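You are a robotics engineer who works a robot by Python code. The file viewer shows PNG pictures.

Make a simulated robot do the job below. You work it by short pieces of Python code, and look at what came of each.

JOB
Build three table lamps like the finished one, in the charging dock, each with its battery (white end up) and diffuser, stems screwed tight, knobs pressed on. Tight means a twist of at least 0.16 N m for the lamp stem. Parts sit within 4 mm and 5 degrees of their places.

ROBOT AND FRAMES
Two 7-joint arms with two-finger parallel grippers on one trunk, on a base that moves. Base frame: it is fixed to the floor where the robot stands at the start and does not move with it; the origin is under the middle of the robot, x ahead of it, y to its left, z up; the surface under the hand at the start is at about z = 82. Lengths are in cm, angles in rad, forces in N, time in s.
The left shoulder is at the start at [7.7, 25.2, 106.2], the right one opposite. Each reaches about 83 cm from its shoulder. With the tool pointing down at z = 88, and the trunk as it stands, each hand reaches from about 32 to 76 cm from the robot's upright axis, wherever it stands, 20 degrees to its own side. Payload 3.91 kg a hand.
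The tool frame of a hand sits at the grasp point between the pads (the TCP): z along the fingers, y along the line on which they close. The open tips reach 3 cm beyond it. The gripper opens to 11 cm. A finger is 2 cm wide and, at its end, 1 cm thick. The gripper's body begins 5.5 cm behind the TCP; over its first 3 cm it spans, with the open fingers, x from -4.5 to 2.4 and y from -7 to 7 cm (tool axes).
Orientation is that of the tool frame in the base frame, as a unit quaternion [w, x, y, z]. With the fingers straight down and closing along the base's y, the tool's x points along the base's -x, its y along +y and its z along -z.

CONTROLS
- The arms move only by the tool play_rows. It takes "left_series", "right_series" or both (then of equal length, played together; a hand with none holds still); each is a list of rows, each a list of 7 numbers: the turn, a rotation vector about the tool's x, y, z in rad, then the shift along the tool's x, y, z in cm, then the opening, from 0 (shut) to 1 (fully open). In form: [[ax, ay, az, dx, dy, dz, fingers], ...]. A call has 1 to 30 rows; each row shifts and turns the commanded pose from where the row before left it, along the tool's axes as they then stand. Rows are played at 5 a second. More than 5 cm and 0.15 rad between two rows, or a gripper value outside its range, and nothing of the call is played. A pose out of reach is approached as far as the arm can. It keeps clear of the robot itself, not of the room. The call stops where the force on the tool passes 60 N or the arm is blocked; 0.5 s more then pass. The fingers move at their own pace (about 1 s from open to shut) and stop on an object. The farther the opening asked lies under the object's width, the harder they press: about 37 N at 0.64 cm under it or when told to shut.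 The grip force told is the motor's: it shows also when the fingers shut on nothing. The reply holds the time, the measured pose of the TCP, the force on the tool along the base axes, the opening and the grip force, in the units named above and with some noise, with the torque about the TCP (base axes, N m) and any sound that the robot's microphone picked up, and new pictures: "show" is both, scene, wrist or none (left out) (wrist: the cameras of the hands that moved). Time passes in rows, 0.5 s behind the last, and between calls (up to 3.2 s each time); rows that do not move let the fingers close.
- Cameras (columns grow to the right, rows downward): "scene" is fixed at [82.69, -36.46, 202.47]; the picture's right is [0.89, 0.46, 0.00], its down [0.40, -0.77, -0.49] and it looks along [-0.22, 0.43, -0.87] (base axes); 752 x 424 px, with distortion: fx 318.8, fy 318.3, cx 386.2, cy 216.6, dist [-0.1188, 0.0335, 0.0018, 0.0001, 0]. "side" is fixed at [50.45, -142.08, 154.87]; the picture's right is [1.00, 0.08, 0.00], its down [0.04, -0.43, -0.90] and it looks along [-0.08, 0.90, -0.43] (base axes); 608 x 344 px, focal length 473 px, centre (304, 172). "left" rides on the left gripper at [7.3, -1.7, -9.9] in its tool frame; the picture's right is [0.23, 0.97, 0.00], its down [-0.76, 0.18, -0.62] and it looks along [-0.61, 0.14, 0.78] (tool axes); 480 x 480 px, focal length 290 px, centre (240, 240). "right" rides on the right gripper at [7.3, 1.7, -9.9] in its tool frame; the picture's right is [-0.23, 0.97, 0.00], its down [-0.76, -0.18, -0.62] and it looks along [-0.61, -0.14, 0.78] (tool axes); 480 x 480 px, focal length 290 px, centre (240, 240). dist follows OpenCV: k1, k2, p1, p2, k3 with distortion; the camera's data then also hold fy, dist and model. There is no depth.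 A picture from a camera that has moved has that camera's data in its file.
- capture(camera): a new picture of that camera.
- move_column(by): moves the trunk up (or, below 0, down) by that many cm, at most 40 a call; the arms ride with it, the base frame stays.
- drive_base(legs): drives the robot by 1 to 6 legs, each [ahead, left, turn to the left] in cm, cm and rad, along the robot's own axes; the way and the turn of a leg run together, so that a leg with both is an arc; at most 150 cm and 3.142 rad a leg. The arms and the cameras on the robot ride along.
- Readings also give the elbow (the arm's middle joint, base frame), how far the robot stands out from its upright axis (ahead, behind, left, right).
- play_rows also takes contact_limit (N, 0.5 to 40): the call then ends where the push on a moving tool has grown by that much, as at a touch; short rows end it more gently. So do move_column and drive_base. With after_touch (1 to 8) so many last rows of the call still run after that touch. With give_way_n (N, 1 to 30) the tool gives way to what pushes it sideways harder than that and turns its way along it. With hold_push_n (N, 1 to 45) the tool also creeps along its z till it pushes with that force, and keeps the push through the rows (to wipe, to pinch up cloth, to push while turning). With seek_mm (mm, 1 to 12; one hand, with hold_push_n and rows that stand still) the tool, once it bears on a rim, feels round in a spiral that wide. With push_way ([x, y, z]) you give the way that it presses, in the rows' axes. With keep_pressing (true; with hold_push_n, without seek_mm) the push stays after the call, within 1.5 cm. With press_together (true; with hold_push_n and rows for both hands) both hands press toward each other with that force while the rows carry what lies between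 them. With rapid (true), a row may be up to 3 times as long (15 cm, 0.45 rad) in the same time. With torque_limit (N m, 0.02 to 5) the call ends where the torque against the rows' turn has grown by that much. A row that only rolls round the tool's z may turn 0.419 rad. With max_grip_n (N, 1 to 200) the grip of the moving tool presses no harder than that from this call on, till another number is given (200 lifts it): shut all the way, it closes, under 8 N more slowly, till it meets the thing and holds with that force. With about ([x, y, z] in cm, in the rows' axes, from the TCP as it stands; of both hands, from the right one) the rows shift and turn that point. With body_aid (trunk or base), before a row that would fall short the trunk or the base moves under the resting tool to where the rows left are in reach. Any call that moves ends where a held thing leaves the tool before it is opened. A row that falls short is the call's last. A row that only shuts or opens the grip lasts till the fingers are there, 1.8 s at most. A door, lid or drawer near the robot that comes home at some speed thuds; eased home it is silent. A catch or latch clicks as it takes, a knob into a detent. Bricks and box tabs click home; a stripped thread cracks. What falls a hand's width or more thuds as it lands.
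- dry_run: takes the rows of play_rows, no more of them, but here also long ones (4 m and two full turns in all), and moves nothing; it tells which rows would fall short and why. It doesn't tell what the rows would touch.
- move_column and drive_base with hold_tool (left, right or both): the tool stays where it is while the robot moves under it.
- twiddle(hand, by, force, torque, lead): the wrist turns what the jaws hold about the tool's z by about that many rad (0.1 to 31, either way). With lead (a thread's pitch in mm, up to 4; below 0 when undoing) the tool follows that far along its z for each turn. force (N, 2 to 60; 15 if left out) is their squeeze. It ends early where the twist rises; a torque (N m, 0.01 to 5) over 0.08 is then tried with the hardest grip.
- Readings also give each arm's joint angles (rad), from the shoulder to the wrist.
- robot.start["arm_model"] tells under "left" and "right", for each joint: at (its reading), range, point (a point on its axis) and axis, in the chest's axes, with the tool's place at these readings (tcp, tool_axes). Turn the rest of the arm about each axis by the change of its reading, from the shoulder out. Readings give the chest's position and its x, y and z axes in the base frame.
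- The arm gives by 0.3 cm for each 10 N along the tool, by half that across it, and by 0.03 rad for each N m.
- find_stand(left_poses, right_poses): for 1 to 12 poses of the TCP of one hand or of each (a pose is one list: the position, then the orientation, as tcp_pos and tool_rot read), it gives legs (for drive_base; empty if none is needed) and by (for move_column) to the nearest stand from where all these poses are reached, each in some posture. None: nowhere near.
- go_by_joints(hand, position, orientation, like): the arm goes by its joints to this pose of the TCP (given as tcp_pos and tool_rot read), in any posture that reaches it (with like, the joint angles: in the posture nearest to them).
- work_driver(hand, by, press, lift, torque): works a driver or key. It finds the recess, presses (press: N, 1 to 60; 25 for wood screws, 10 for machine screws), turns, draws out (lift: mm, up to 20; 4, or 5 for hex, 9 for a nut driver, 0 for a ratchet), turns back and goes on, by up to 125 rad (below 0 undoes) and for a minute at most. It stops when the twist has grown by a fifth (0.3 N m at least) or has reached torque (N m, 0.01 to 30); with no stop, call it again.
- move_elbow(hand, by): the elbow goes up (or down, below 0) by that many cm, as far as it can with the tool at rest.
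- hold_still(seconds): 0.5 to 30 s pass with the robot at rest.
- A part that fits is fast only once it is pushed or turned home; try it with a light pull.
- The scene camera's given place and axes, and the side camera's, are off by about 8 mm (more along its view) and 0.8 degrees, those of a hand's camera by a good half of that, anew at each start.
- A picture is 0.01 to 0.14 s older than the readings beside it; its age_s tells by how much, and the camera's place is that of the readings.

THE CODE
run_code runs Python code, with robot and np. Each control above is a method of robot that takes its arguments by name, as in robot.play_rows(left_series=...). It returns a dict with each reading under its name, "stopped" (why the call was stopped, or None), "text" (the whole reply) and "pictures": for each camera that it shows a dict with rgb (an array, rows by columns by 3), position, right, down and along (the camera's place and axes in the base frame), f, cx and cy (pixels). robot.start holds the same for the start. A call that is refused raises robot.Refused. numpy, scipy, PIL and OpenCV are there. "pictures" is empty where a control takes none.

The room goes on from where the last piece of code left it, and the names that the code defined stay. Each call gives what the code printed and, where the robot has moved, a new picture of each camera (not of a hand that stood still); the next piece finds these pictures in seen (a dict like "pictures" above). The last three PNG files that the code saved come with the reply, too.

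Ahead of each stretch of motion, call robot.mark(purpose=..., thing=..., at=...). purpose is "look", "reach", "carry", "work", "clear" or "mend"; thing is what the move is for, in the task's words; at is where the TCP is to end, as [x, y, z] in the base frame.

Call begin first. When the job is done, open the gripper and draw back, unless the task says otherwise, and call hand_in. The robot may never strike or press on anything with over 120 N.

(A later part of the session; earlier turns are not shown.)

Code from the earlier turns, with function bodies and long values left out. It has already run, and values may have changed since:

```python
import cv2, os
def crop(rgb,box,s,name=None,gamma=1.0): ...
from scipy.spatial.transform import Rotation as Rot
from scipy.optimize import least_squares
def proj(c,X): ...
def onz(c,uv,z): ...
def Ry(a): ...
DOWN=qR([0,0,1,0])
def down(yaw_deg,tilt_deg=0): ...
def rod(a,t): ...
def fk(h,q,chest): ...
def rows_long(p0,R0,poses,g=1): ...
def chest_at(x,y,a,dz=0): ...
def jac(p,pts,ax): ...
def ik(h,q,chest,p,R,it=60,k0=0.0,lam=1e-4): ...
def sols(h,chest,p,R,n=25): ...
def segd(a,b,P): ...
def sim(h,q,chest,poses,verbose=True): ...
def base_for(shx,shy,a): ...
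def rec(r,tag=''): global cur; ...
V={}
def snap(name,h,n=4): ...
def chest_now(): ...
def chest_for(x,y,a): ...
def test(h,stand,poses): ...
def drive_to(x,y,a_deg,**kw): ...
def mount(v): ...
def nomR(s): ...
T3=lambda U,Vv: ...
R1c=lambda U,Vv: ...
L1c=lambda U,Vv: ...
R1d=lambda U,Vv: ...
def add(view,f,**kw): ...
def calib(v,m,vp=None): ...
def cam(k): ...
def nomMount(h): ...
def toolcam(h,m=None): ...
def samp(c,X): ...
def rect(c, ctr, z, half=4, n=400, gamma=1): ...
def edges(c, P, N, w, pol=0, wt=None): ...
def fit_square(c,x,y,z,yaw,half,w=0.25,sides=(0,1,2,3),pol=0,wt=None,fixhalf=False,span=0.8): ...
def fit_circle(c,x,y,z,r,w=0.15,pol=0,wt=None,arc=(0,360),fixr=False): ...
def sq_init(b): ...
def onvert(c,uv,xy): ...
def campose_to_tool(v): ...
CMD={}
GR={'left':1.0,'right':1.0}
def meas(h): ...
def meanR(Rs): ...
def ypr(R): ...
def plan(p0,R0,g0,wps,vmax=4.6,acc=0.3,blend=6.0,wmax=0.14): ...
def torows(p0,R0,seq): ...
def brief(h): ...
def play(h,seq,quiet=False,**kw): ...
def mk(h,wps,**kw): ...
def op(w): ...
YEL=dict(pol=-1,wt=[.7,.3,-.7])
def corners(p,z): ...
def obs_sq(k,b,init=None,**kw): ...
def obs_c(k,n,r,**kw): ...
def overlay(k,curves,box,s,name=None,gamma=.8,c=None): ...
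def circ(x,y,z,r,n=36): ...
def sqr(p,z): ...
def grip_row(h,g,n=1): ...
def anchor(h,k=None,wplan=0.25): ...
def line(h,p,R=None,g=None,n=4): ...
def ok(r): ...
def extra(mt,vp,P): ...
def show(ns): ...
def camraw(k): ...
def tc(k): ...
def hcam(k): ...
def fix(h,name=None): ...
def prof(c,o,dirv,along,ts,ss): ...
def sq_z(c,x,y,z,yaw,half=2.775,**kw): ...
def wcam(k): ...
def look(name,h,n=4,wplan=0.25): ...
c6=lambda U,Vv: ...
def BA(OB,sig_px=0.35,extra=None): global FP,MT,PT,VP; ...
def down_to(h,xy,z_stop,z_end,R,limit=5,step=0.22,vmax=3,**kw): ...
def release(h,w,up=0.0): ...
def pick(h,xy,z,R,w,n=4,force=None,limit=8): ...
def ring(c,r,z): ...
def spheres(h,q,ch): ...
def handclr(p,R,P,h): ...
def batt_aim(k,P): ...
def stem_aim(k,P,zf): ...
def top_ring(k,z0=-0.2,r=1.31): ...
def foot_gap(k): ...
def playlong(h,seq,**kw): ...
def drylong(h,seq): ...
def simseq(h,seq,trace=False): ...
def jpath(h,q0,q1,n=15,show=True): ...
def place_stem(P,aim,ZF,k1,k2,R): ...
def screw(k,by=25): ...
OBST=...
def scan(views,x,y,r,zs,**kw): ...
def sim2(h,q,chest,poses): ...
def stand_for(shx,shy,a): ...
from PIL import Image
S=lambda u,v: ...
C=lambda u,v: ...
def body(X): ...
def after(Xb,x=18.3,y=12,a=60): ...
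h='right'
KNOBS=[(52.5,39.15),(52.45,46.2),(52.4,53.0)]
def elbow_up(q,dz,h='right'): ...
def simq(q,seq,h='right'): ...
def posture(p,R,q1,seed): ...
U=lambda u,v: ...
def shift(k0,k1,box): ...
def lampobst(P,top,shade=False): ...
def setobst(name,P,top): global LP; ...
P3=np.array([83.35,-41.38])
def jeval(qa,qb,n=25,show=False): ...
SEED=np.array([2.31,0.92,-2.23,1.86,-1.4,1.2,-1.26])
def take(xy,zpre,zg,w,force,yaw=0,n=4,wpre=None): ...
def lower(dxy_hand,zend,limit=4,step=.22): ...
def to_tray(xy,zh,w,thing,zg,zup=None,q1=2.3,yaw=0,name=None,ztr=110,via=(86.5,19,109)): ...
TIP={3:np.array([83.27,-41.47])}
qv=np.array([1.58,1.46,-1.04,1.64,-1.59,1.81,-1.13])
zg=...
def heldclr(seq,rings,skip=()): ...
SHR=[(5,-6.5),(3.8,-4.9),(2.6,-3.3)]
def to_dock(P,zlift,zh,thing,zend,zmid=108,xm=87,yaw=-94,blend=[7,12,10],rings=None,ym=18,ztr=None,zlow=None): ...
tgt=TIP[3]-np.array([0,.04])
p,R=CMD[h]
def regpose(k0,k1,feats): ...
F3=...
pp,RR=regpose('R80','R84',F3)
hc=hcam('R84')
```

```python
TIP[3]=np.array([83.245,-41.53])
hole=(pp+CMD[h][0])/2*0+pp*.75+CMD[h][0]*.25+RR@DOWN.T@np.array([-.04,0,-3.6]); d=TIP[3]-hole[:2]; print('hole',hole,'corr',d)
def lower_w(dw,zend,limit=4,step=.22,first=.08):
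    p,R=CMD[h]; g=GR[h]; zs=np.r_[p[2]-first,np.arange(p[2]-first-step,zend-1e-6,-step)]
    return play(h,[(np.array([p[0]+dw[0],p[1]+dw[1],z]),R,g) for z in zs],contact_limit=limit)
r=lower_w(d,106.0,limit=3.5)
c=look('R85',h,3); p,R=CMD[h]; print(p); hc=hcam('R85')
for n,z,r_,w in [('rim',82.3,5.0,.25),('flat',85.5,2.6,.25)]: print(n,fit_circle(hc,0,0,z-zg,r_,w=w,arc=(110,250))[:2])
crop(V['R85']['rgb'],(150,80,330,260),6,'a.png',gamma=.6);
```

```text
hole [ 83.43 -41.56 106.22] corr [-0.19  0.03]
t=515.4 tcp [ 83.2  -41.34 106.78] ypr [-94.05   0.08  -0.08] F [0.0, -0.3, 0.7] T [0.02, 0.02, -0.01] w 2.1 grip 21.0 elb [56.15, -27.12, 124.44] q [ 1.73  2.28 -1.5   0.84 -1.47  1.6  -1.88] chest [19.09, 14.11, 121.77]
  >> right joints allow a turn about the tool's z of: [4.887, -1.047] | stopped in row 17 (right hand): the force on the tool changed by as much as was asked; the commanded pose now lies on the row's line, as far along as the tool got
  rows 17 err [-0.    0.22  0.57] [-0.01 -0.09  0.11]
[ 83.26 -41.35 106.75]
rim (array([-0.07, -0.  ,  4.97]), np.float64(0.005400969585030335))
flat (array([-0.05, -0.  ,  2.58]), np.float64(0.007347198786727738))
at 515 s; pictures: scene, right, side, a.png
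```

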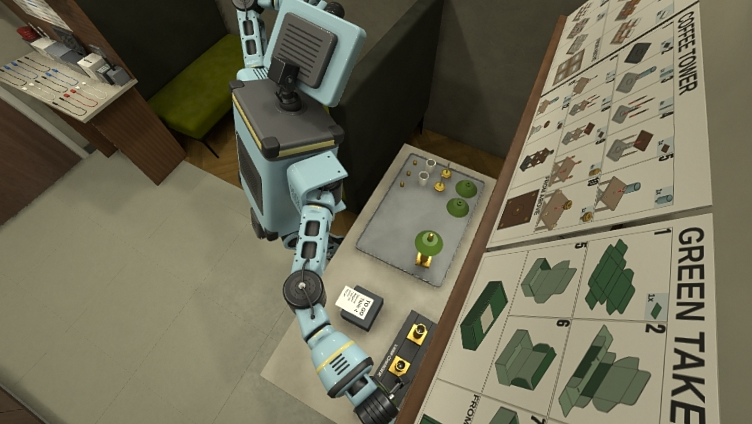

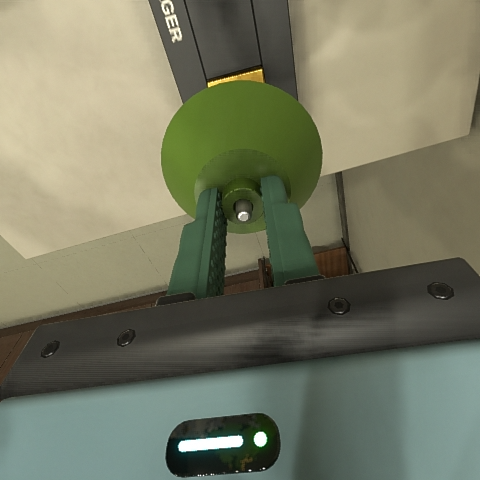

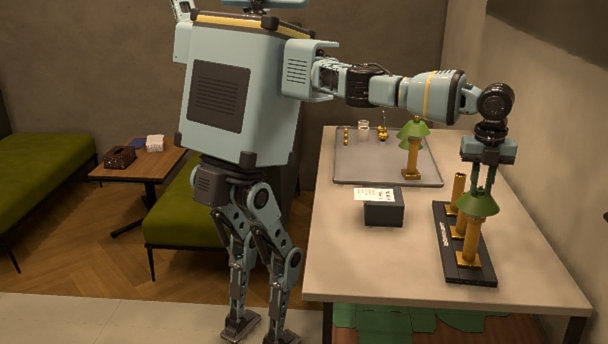

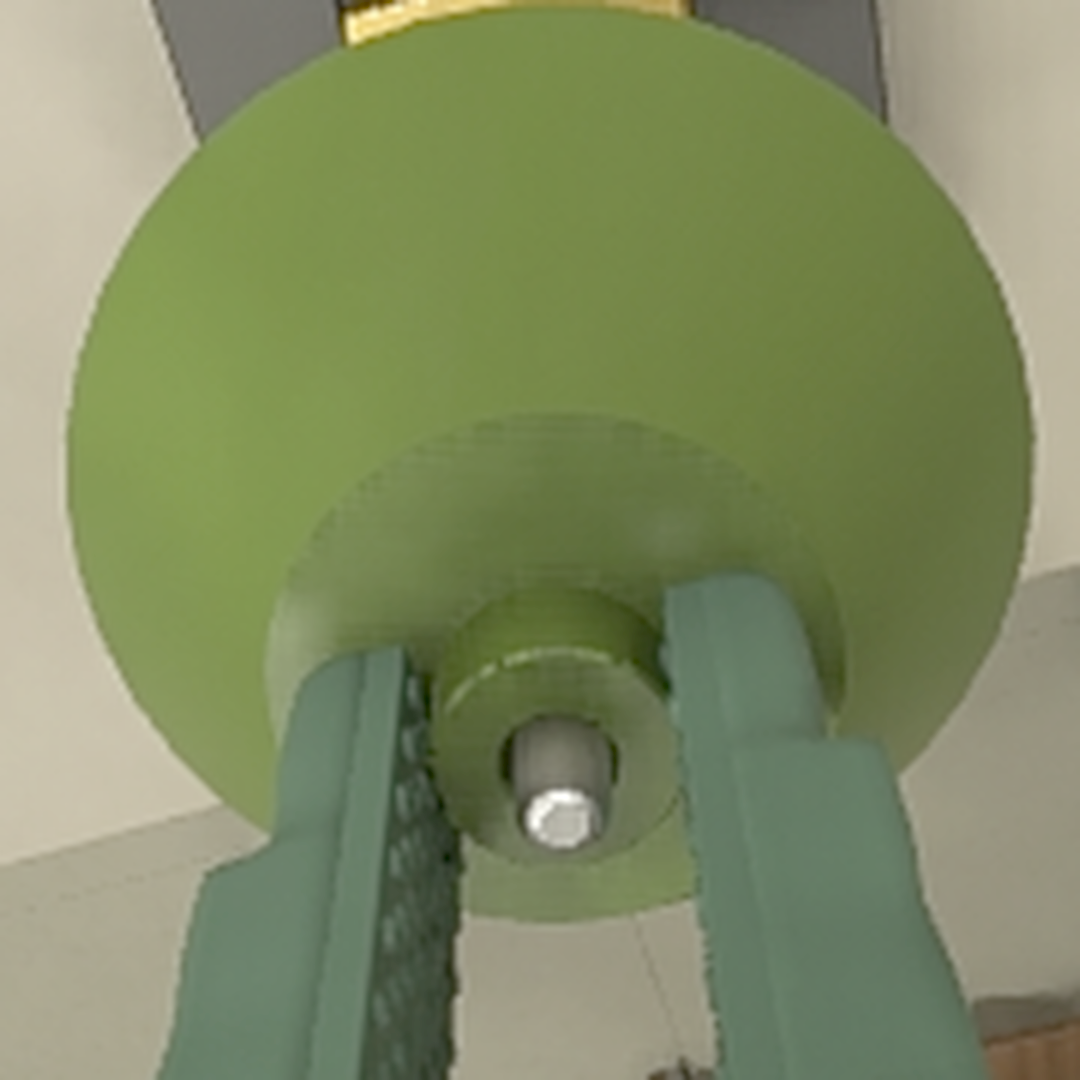

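```python
p,R=CMD[h]
robot.mark(purpose='clear',thing='lamp shade',at=[float(p[0]),float(p[1]),109.6])
r=play(h,release(h,3.3),quiet=True); fix(h); brief(h)
r=play(h,mk(h,[([*TIP[3],109.6],down(-94),None)],vmax=2.5))
c=look('R86',h,5); p,R=CMD[h]; print(p,ypr(R))
t,e,Q=fit_circle(c,*TIP[3],105.2,.25,w=.15,pol=-1); print('tip',t,e)
for n,z,r_,w,arc in [('rim',100.24,5.0,.25,(-10,190)),('flat',103.44,2.6,.25,(0,360)),('hub',104.5,1.06,.15,(0,360))]: print(n,fit_circle(c,*TIP[3],z,r_,w=w,arc=arc)[:2])
overlay('R86',[circ(*t[:2],105.2,t[2],12)],np.array([160,60,330,230]),6,'a.png',c=c,gamma=.7);
```

```text
t=516.0 tcp [ 83.21 -41.34 106.78] ypr [-94.05   0.08  -0.08] F [1.3, -0.2, -0.5] T [0.0, 0.0, 0.0] w 3.29 grip 0.1 elb [56.15, -27.12, 124.44] q [ 1.73  2.28 -1.5   0.84 -1.47  1.6  -1.88] chest [19.1, 14.11, 121.77]
  >> right joints allow a turn about the tool's z of: [4.887, -1.047]
t=517.1 tcp [ 83.13 -41.52 109.57] ypr [-94.05   0.08  -0.08] F [0.2, -0.6, -0.1] T [-0.02, 0.01, -0.04] w 3.29 grip 0.1 elb [56.04, -26.84, 125.85] q [ 1.66  2.27 -1.43  0.81 -1.45  1.65 -1.9 ] chest [19.1, 14.11, 121.77]
  >> right joints allow a turn about the tool's z of: [4.887, -1.047]
  rows 4 err [-0.12  0.01 -0.03] [-0.08 -0.08 -0.05]
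[ 83.17 -41.55 109.53] [-94.08   0.02  -0.04]
tip [ 83.24 -41.43   0.26] 0.010605334562591162
rim (array([ 83.27, -41.31,   4.95]), np.float64(0.007618678427107728))
flat (array([ 83.27, -41.33,   2.58]), np.float64(0.005874852993985602))
hub (array([ 83.24, -41.35,   1.08]), np.float64(0.013108526464154502))
at 517 s; pictures: scene, right, side, a.png
```

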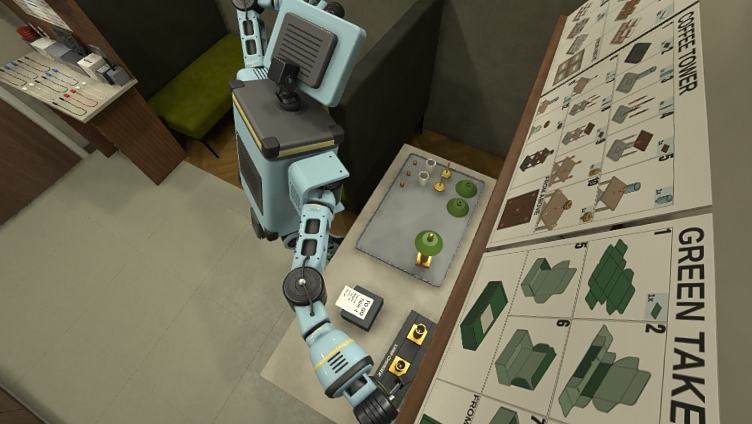

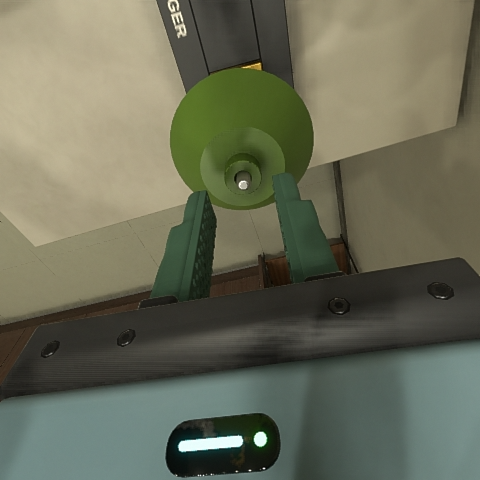

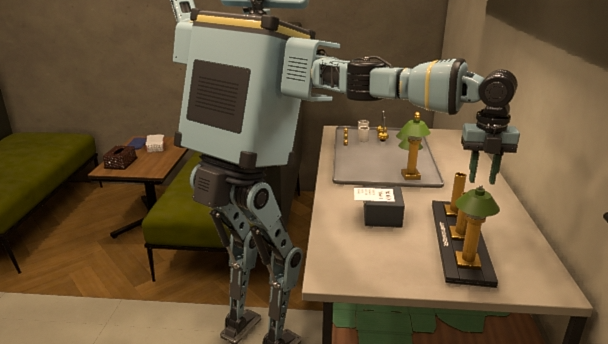

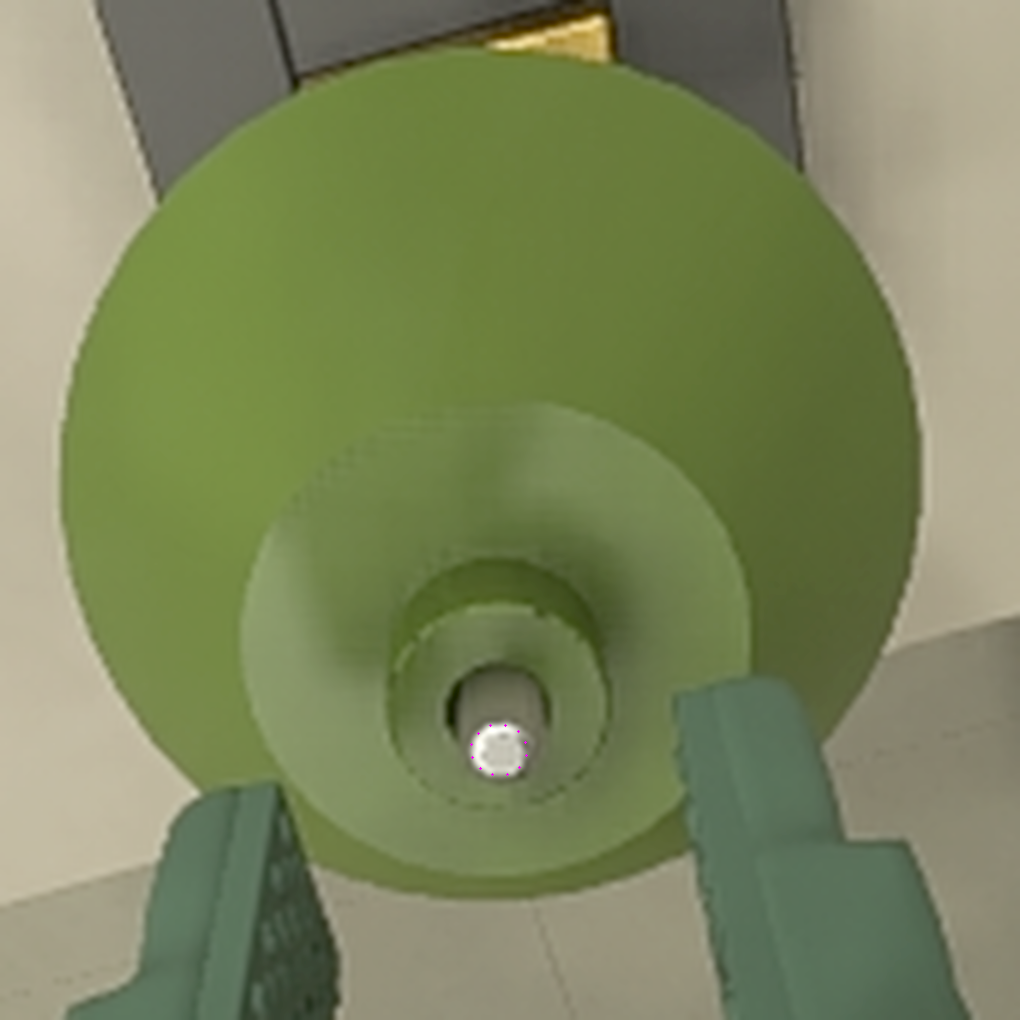

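```python
setobst('L3',P3,2)
for kn in KNOBS:
  for q1 in (2.3,2.0):
    qb,e=posture(np.array([*kn,92.]),down(0),q1,SEED); print(kn,q1,qb,round(e,4)); jeval(qv,qb)
    print('   ',simq(qb,[(np.array([*kn,z]),down(0),0) for z in np.linspace(92,85.7,5)])[1])
  for q1 in (1.8,1.6):
    qb,e=posture(np.array([*kn,85.7]),down(0),q1,SEED); print('    low',simq(qb,[(np.array([*kn,85.7]),down(0),0)])[1])
```

```text
(52.5, 39.15) 2.3 [ 2.29  0.45 -2.43  2.03 -1.47  0.83 -0.72] 0.001
dev 8.7 low 91.8 arm 7.3 hand 9.7 fingers 3.7 xmax 93
    q [ 2.16  0.4  -2.48  1.95 -1.6   0.74 -0.66] elb [ 67.  24. 127.] gap 8.3 err 0.000 dq 0.04 sv 0.30 top 0
(52.5, 39.15) 2.0 [ 2.01  0.65 -2.06  2.03 -1.66  1.16 -0.72] 0.0001
dev 7.1 low 91.8 arm 5.9 hand 9.4 fingers 2.3 xmax 93
    q [ 1.89  0.61 -2.11  1.95 -1.78  1.07 -0.71] elb [ 71.  20. 120.] gap 8.3 err 0.000 dq 0.03 sv 0.42 top 0
    low q [ 1.81  0.64 -2.01  1.95 -1.82  1.15 -0.73] elb [ 71.  19. 118.] gap 6.1 err 0.000 dq 0.00 sv 0.45 top 0
    low q [ 1.61  0.69 -1.76  1.95 -1.91  1.32 -0.78] elb [ 71.  16. 113.] gap 1.5 err 0.000 dq 0.00 sv 0.51 top 0
(52.45, 46.2) 2.3 [ 2.29  0.25 -2.47  1.75 -1.19  0.77 -0.95] 0.0001
dev 6.4 low 91.8 arm 6.5 hand 9.8 fingers 3.6 xmax 93
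    q [ 2.16  0.2  -2.53  1.67 -1.26  0.68 -0.92] elb [ 62.  29. 128.] gap 7.3 err 0.000 dq 0.03 sv 0.32 top 0
(52.45, 46.2) 2.0 [ 2.01  0.47 -2.06  1.75 -1.53  1.13 -0.86] 0.0001
dev 6.3 low 91.8 arm 5.2 hand 9.1 fingers 1.9 xmax 93
    q [ 1.9   0.44 -2.1   1.67 -1.61  1.05 -0.85] elb [ 68.  24. 120.] gap 7.3 err 0.000 dq 0.03 sv 0.41 top 0
    low q [ 1.81  0.47 -1.98  1.67 -1.69  1.14 -0.86] elb [ 68.  23. 118.] gap 7.3 err 0.000 dq 0.00 sv 0.44 top 0
    low q [ 1.61  0.52 -1.71  1.67 -1.84  1.33 -0.9 ] elb [ 69.  21. 113.] gap 6.1 err 0.000 dq 0.00 sv 0.50 top 0
(52.4, 53.0) 2.3 [ 2.27  0.04 -2.58  1.44 -0.81  0.77 -1.25] 0.0008
dev 3.8 low 91.8 arm 5.7 hand 8.5 fingers 2.8 xmax 93
    q [ 2.1   0.05 -2.54  1.36 -0.97  0.74 -1.18] elb [ 59.  32. 126.] gap 7.2 err 0.001 dq 0.06 sv 0.35 top 0
(52.4, 53.0) 2.0 [ 2.01  0.29 -2.09  1.44 -1.37  1.12 -1.02] 0.0008
dev 5.4 low 91.8 arm 4.7 hand 8.0 fingers 1.3 xmax 93
    q [ 1.9   0.25 -2.13  1.36 -1.42  1.03 -1.04] elb [ 63.  29. 120.] gap 7.2 err 0.000 dq 0.03 sv 0.38 top 0
    low q [ 1.81  0.3  -1.99  1.36 -1.54  1.13 -1.03] elb [ 64.  28. 118.] gap 7.2 err 0.000 dq 0.00 sv 0.40 top 0
    low q [ 1.61  0.34 -1.67  1.36 -1.78  1.34 -1.05] elb [ 65.  26. 112.] gap 7.2 err 0.000 dq 0.00 sv 0.45 top 0
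at 517 s; pictures: none, as the robot has not moved
```

```python
if to_tray(KNOBS[0],93.5,3.0,'knob',85.7,q1=2.35,ztr=110.5):
    c=look('R87',h,6); p,R=CMD[h]; print(p,ypr(R))
    kn=KNOBS[0]
    overlay('R87',[circ(*k_,z,r_,16) for k_ in KNOBS[:2] for z,r_ in((82.3,.85),(84.2,.45))],np.array([200,60,380,160]),8,'a.png',c=c,gamma=.7)
    crop(V['R61']['rgb'],(0,160,90,240),12,'b.png',gamma=.7)
```

```text
sim: rows 16 q [ 1.55  1.46 -1.01  1.65 -1.59  1.81 -1.14] elb [ 73.4  -8.  120.7] arm gap 12.1 hand gap {'lamp': 9.2, 'dock': 18.7, 'tray': 33.0, 'L3': 9.8} err 0.001 | every row is in reach
t=520.7 tcp [ 86.58  19.1  109.24] ypr [-45.03   0.11  -0.04] F [0.9, 0.4, -0.5] T [0.03, -0.01, -0.01] w 3.03 grip 0.0 elb [73.39, -7.81, 120.8] q [ 1.53  1.46 -0.97  1.65 -1.59  1.82 -1.14] chest [19.11, 14.14, 121.72]
  >> right joints allow a turn about the tool's z of: [4.014, -1.745]
  rows 16 err [0.08 0.1  0.24] [-0.04 -0.11 -0.03]
dev 8.7 low 93.2 arm 7.1 hand 9.9 fingers 4.9 xmax 92
t=524.1 tcp [52.42 39.19 93.44] ypr [ 0.23 -0.11 -0.  ] F [0.1, -0.8, 0.3] T [0.0, 0.0, 0.01] w 3.03 grip 0.0 elb [68.08, 21.25, 132.37] q [ 2.33  0.48 -2.4   2.04 -1.44  0.87 -0.75] chest [19.09, 14.1, 121.65]
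left [14.38, 55.33, 123.14] [0.2, -0.2, 0.5]
[52.45 39.19 93.49] [ 0.19 -0.15  0.01]
at 524 s; pictures: scene, right, side, a.png, b.png
```

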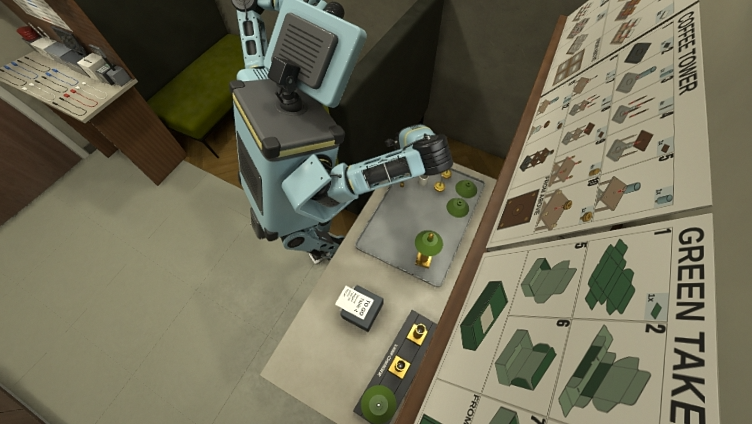

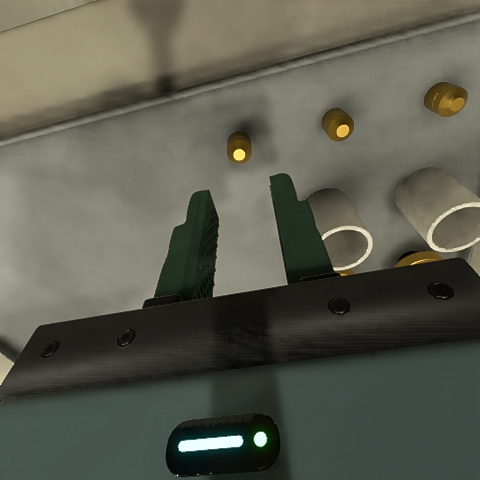

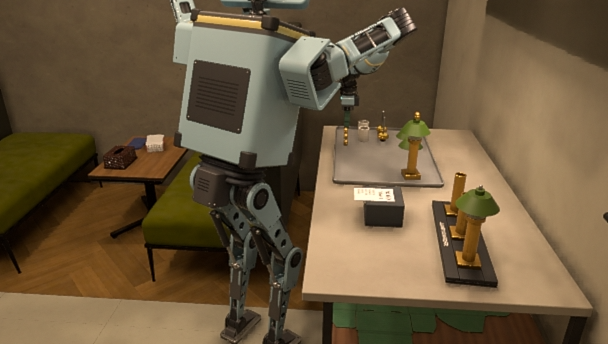

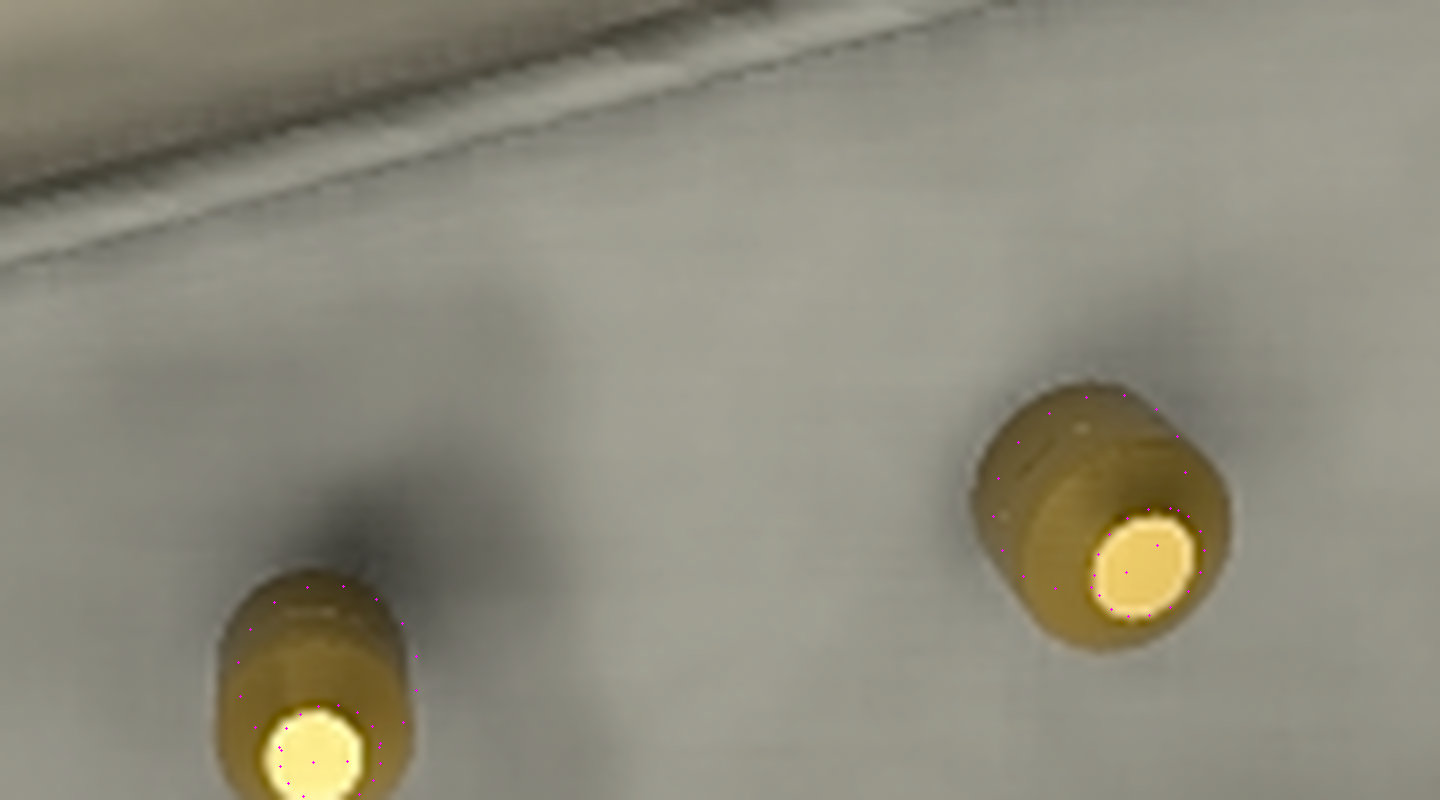

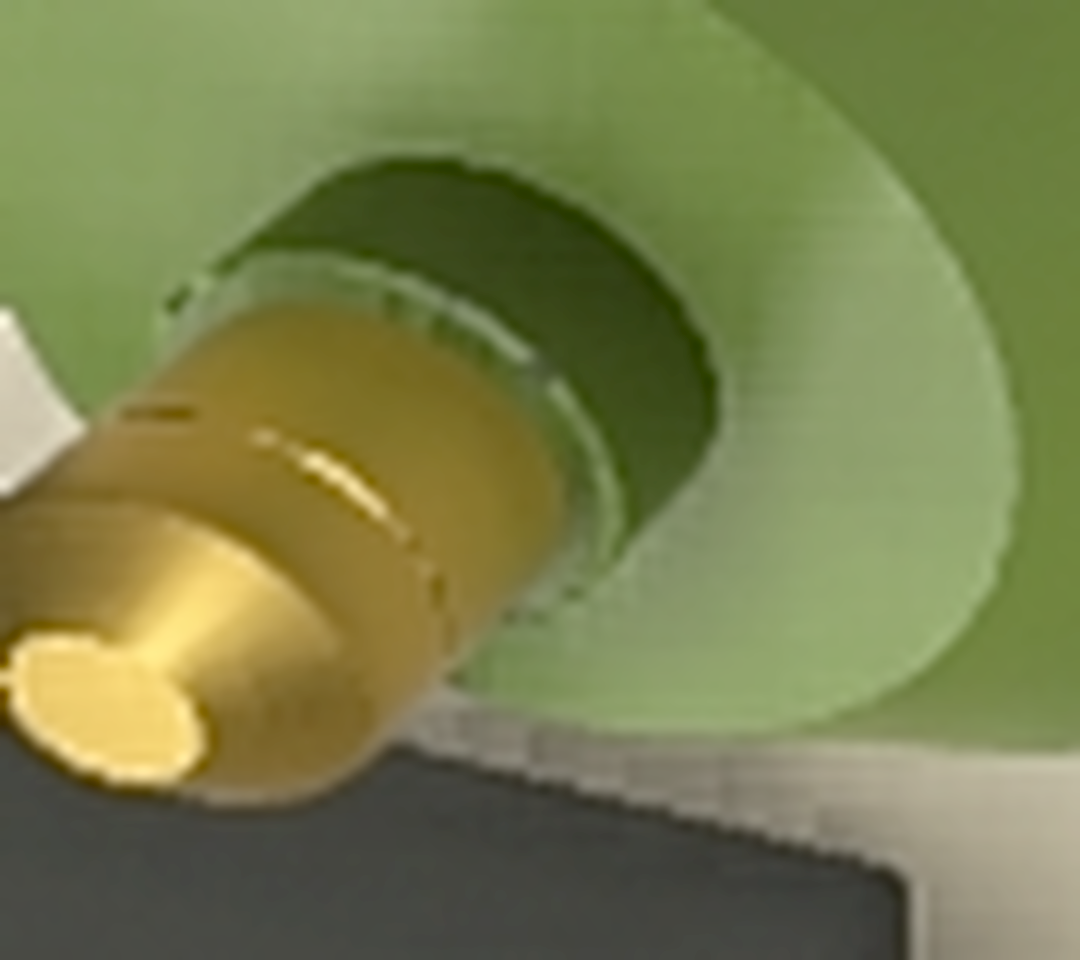

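```python
for z in (84.2,84.4,84.6):
    print(z,[fit_circle(wcam(k),52.4,39.05,z,.45,w=.3,pol=-1)[0] for k in('R73','R74','R87')], 'k2',fit_circle(wcam('R87'),52.4,46.1,z,.45,w=.3,pol=-1)[0])
c=wcam('R87')
for kn in [(52.4,39.03),(52.35,46.05),(52.3,53.0)]:
    print('foot',fit_circle(c,*kn,82.25,.88,w=.25,arc=(110,250) if kn[1]<40 else (140,290),**YEL)[:2])
c=wcam('R61')
for z in (99.3,99.4): print('model rim',z,fit_circle(c,75.5,10.95,z,4.97,w=.4,arc=(-20,110),fixr=True)[:2])
for z in (102.5,102.6): print('model flat',z,fit_circle(c,75.5,10.95,z,2.59,w=.3,arc=(-50,110),fixr=True)[:2])
for z in (105.7,105.9,106.1): print('model top',z,fit_circle(c,75.5,10.95,z,.45,w=.35,pol=-1)[:2])
```

```text
84.2 [array([52.48, 39.04,  0.42]), array([52.4 , 39.09,  0.42]), array([52.5 , 39.01,  0.42])] k2 [52.48 46.15  0.42]
84.4 [array([52.48, 39.04,  0.41]), array([52.4 , 39.09,  0.41]), array([52.42, 39.02,  0.42])] k2 [52.4  46.09  0.41]
84.6 [array([52.48, 39.03,  0.41]), array([52.4 , 39.08,  0.41]), array([52.34, 39.04,  0.41])] k2 [52.32 46.04  0.41]
foot (array([52.33, 39.05,  0.73]), np.float64(0.010711502994559807))
foot (array([52.38, 46.07,  0.79]), np.float64(0.003623576738666867))
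foot (array([52.4 , 53.13,  0.84]), np.float64(0.005803533309440834))
model rim 99.3 (array([75.44, 10.91,  4.97]), np.float64(0.009271414857737525))
model rim 99.4 (array([75.46, 10.96,  4.97]), np.float64(0.008326464207298656))
model flat 102.5 (array([75.42, 10.88,  2.59]), np.float64(0.0073010720888104785))
model flat 102.6 (array([75.46, 10.95,  2.59]), np.float64(0.005832960268856713))
model top 105.7 (array([75.89, 10.96,  0.57]), np.float64(0.029444747353437994))
model top 105.9 (array([75.29, 10.73,  0.42]), np.float64(0.007189140654099424))
model top 106.1 (array([75.43, 10.92,  0.41]), np.float64(0.006917056919764963))
at 524 s; pictures: none, as the robot has not moved
```

```python
c=wcam('R61'); ax=np.array([75.45,10.945])
def best_z(c,ax,r,zs,arc,pol=0,wt=None,w=.12):
    out=[]
    for z in zs:
        a=np.radians(np.linspace(arc[0],arc[1],40)); n=np.c_[np.cos(a),np.sin(a),0*a]
        P=np.array([*ax,z])+n*r; I0=samp(c,(P-n*.03)[:,None,:])[:,0]; I1=samp(c,(P+n*.03)[:,None,:])[:,0]
        out.append(np.linalg.norm((I1-I0).mean(0)))
    return zs[int(np.argmax(out))],np.round(out,0)
print(c['position'])
curves=[circ(*ax,102.6,1.08,48),circ(*ax,103.65,1.08,48),circ(*ax,103.8,.88,48),circ(*ax,105.4,.88,48),circ(*ax,106.1,.42,24)]
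im=crop(c['rgb'],(0,160,90,240),12,gamma=.7).copy()
for X,col in zip(curves,[(255,0,255),(0,0,255),(255,0,0),(0,255,255),(255,0,255)]):
    for u in (proj(c,X)-[0,160])*12-.5: cv2.circle(im,(int(round(u[0])),int(round(u[1]))),2,col,-1)
Image.fromarray(im).save('a.png')
c=wcam('R87'); im=crop(c['rgb'],(415,72,475,125),18,gamma=.7).copy(); kx=fit_circle(c,52.35,53.1,84.35,.42,w=.3,pol=-1)[0]; print(kx)
for X,col in zip([circ(*kx[:2],82.25,.88,48),circ(*kx[:2],83.65,.88,48),circ(*kx[:2],84.35,.42,24)],[(255,0,0),(0,255,255),(255,0,255)]):
    for u in (proj(c,X)-[415,72])*18-.5: cv2.circle(im,(int(round(u[0])),int(round(u[1]))),2,col,-1)
Image.fromarray(im).save('b.png')
```

```text
[ 84.38  23.74 119.42]
[52.39 53.18  0.4 ]
at 524 s; pictures: a.png, b.png
```

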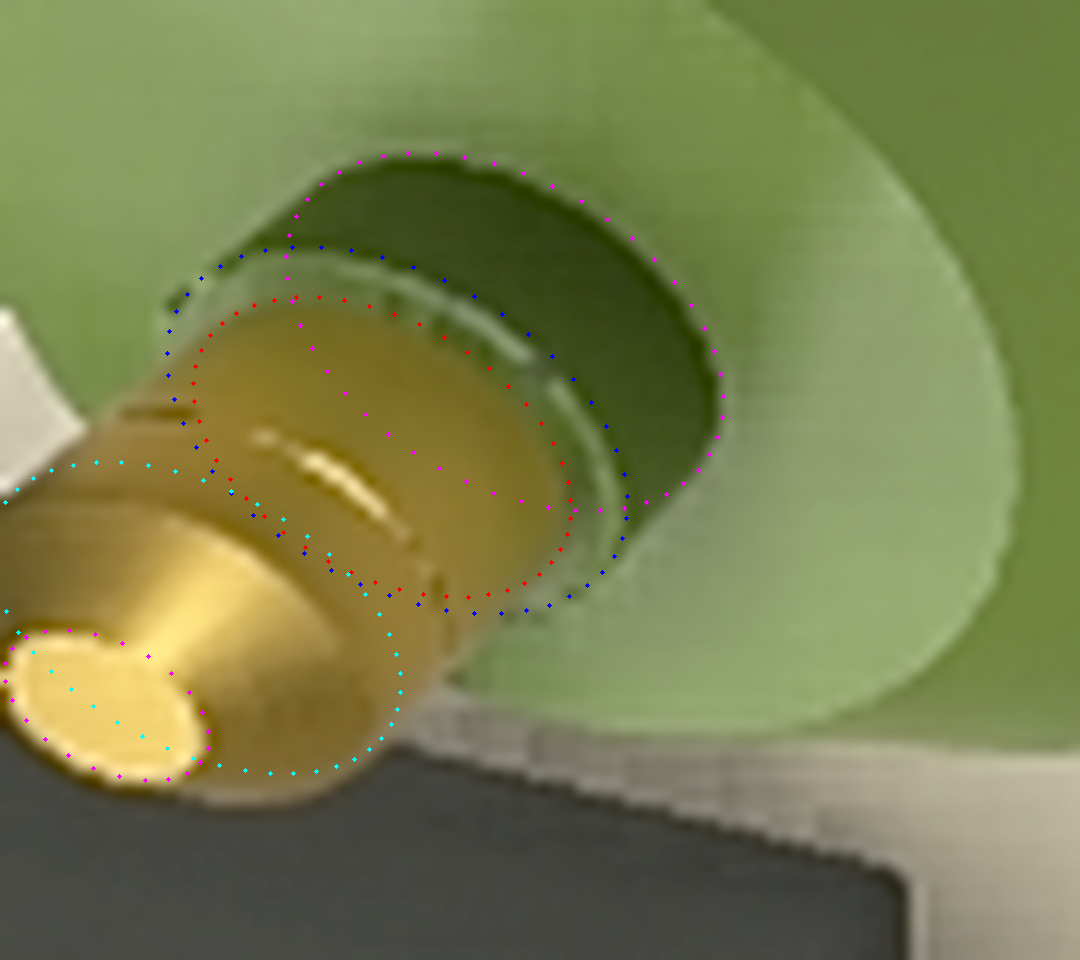

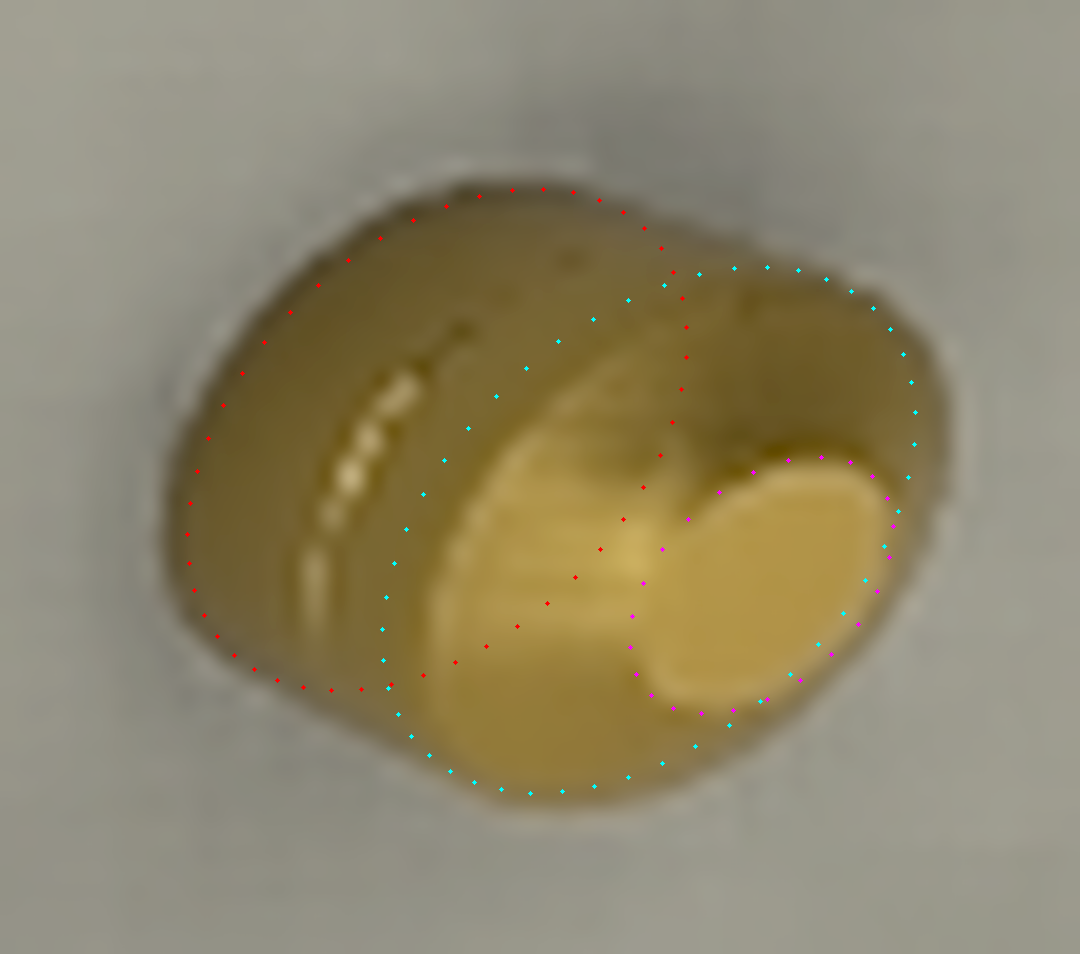

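```python
def take2(xy,zpre,zg,w,force,yaw=0,n=5,limit=3):
    s=mk(h,[([*xy,zpre],down(yaw),op(w))],vmax=3); g=simseq(h,s+[(np.array([*xy,zg]),down(yaw),.3)])
    if g<1.0: print('NOT PLAYED'); return False
    play(h,s,quiet=True); fix(h); print(CMD[h][0],cur['right_elbow'])
    r=play(h,line(h,[*xy,zg],down(yaw),None,n),contact_limit=limit)
    if not ok(r): return False
    return ok(play(h,grip_row(h,0.0),max_grip_n=force))
if take2((52.43,39.04),88.3,85.8,2.9,40):
    c=look('R88',h,5); zg=CMD[h][0][2]; hc=hcam('R88'); print(CMD[h][0])
    k,e,Q=fit_circle(hc,0,0,84.35-zg,.42,w=.25); print('top',k,e)
    overlay('R88',[circ(*k[:2],84.35-zg,.42,12),circ(*k[:2],83.9-zg,.88,20),circ(*k[:2],82.1-zg,.88,20)],np.array([190,160,300,250]),10,'a.png',c=hc,gamma=.6)
```

```text
sim: rows 6 q [ 2.16  0.41 -2.47  1.95 -1.61  0.76 -0.65] elb [ 67.3  23.9 127.2] arm gap 8.5 hand gap {'lamp': 24.5, 'dock': 55.5, 'tray': 4.7, 'L3': 73.8} err 0.001 | every row is in reach
[52.52 39.08 88.26] [70.27, 20.3, 124.62]
t=527.1 tcp [52.28 38.87 85.79] ypr [-0.11  0.11  0.23] F [0.1, 0.1, 0.1] T [0.03, 0.02, -0.01] w 2.88 grip 0.2 elb [70.41, 20.77, 122.06] q [ 1.97  0.56 -2.21  1.96 -1.75  0.99 -0.66] chest [19.22, 14.04, 121.85]
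  >> right joints allow a turn about the tool's z of: [3.665, -2.269]
  rows 5 err [-0.15 -0.17 -0.01] [ 0.23 -0.11 -0.11]
t=527.6 tcp [52.28 38.87 85.79] ypr [-0.11  0.11  0.23] F [0.6, 0.7, -0.4] T [-0.06, 0.0, 0.01] w 1.72 grip 37.2 elb [70.41, 20.77, 122.06] q [ 1.97  0.56 -2.21  1.96 -1.75  0.99 -0.66] chest [19.21, 14.04, 121.85]
  >> right joints allow a turn about the tool's z of: [3.665, -2.269]
  rows 1 err [-0.15 -0.17 -0.01] [ 0.23 -0.11 -0.11]
[52.37 38.9  85.78]
top [ 0.26 -0.03  0.41] 0.016694856991242207
at 528 s; pictures: scene, right, side, a.png
```

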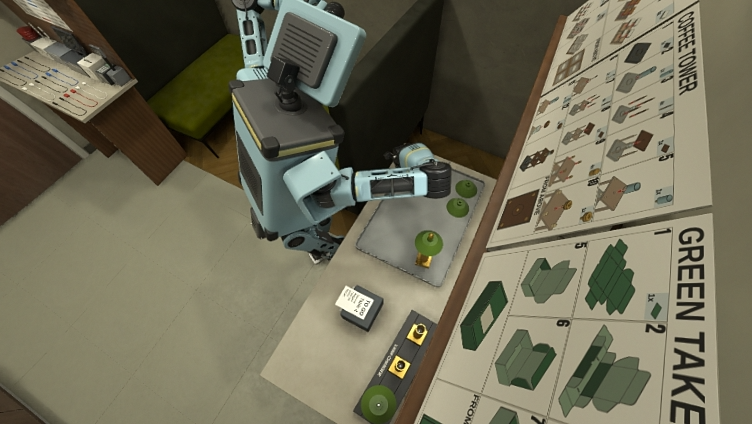

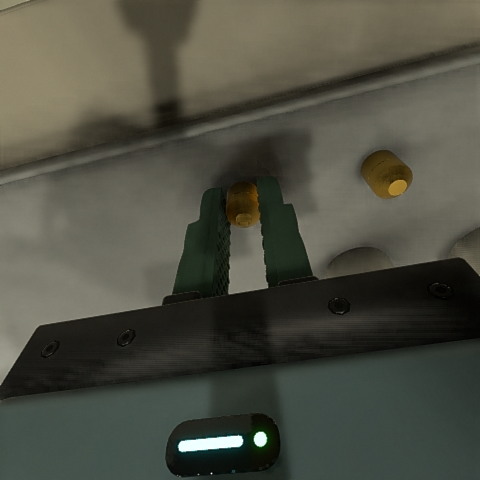

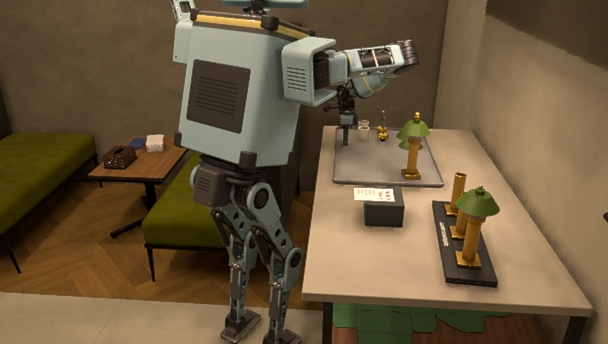

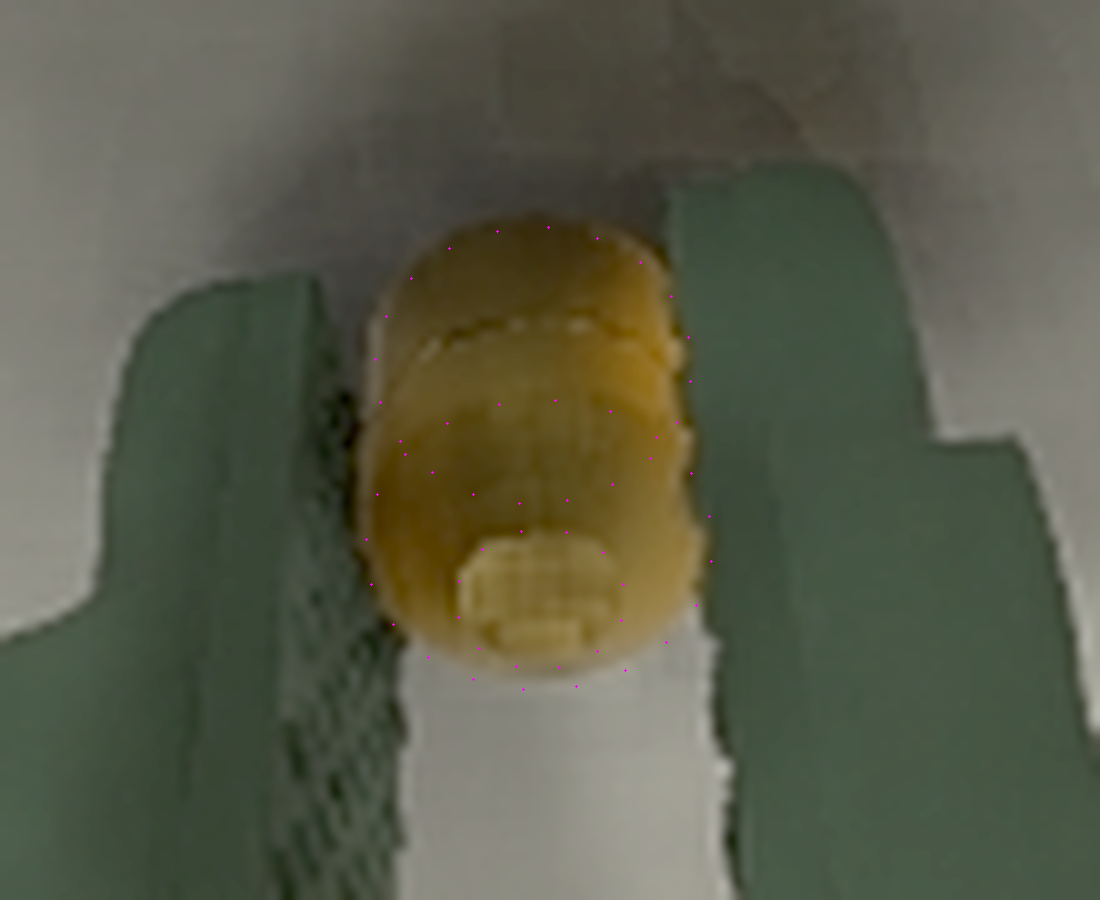

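```python
KR=[(.9,-3.65),(2,-3.3)]
offk=down(-94)@DOWN.T@np.array([.19,-.03,0]); T3=np.array([83.25,-41.40])
if to_dock(T3-offk[:2],101,110.4,'knob',108.3,zmid=109,xm=87,rings=KR):
    c=look('R89',h,6); p,R=CMD[h]; print(p,ypr(R)); hc=hcam('R89')
    k,e,Q=fit_circle(hc,0.2,0,84.4-zg,.42,w=.2); print('top',k,e)
    kb,e,Q=fit_circle(hc,0.19,-.03,82.1-zg,.87,w=.15,arc=(130,230),fixr=True); print('knob bottom',kb,e)
    for n,z,r_,w,arc in [('rim',100.24,4.96,.25,(100,260)),('flat',103.44,2.585,.25,(110,250)),('hub',104.55,1.08,.15,(130,230))]: print(n,fit_circle(hc,.19,-.03,z-p[2],r_,w=w,arc=arc,fixr=True)[:2])
    crop(V['R89']['rgb'],(200,140,290,235),11,'a.png',gamma=.65)
```

```text
sim: rows 28 q [ 1.93  2.22 -1.18  0.82 -1.89  1.86 -1.91] elb [ 57.2 -26.7 121.6] arm gap 9.7 hand gap {'lamp': 7.8, 'dock': 19.4, 'tray': 5.8, 'L3': 10.6} err 0.001 | every row is in reach
held {'lamp': 6.3, 'dock': 10.3, 'tray': 5.8, 'L3': 1.5}
t=533.7 tcp [ 83.14 -41.07 110.27] ypr [-94.13  -0.01  -0.16] F [1.0, -0.3, -1.4] T [-0.01, -0.04, -0.01] w 1.72 grip 36.5 elb [55.81, -26.81, 125.48] q [ 1.68  2.28 -1.38  0.83 -1.5   1.69 -1.88] chest [19.24, 14.07, 121.77]
  >> right joints allow a turn about the tool's z of: [4.887, -1.047]
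  rows 28 err [-0.15  0.14 -0.13] [-0.16  0.01 -0.13]
left [14.4, 55.35, 123.11] [0.0, 0.2, 0.5]
[ 83.21 -41.12 110.27] [-94.15  -0.04  -0.09]
top [ 0.19 -0.01  0.41] 0.005451765355382415
knob bottom [ 0.16 -0.02  0.87] 0.009152766706355786
rim (array([0.18, 0.14, 4.96]), np.float64(0.009074812649697783))
flat (array([0.19, 0.13, 2.58]), np.float64(0.006750928966836156))
hub (array([0.18, 0.1 , 1.08]), np.float64(0.011788813707768186))
at 534 s; pictures: scene, right, side, a.png
```

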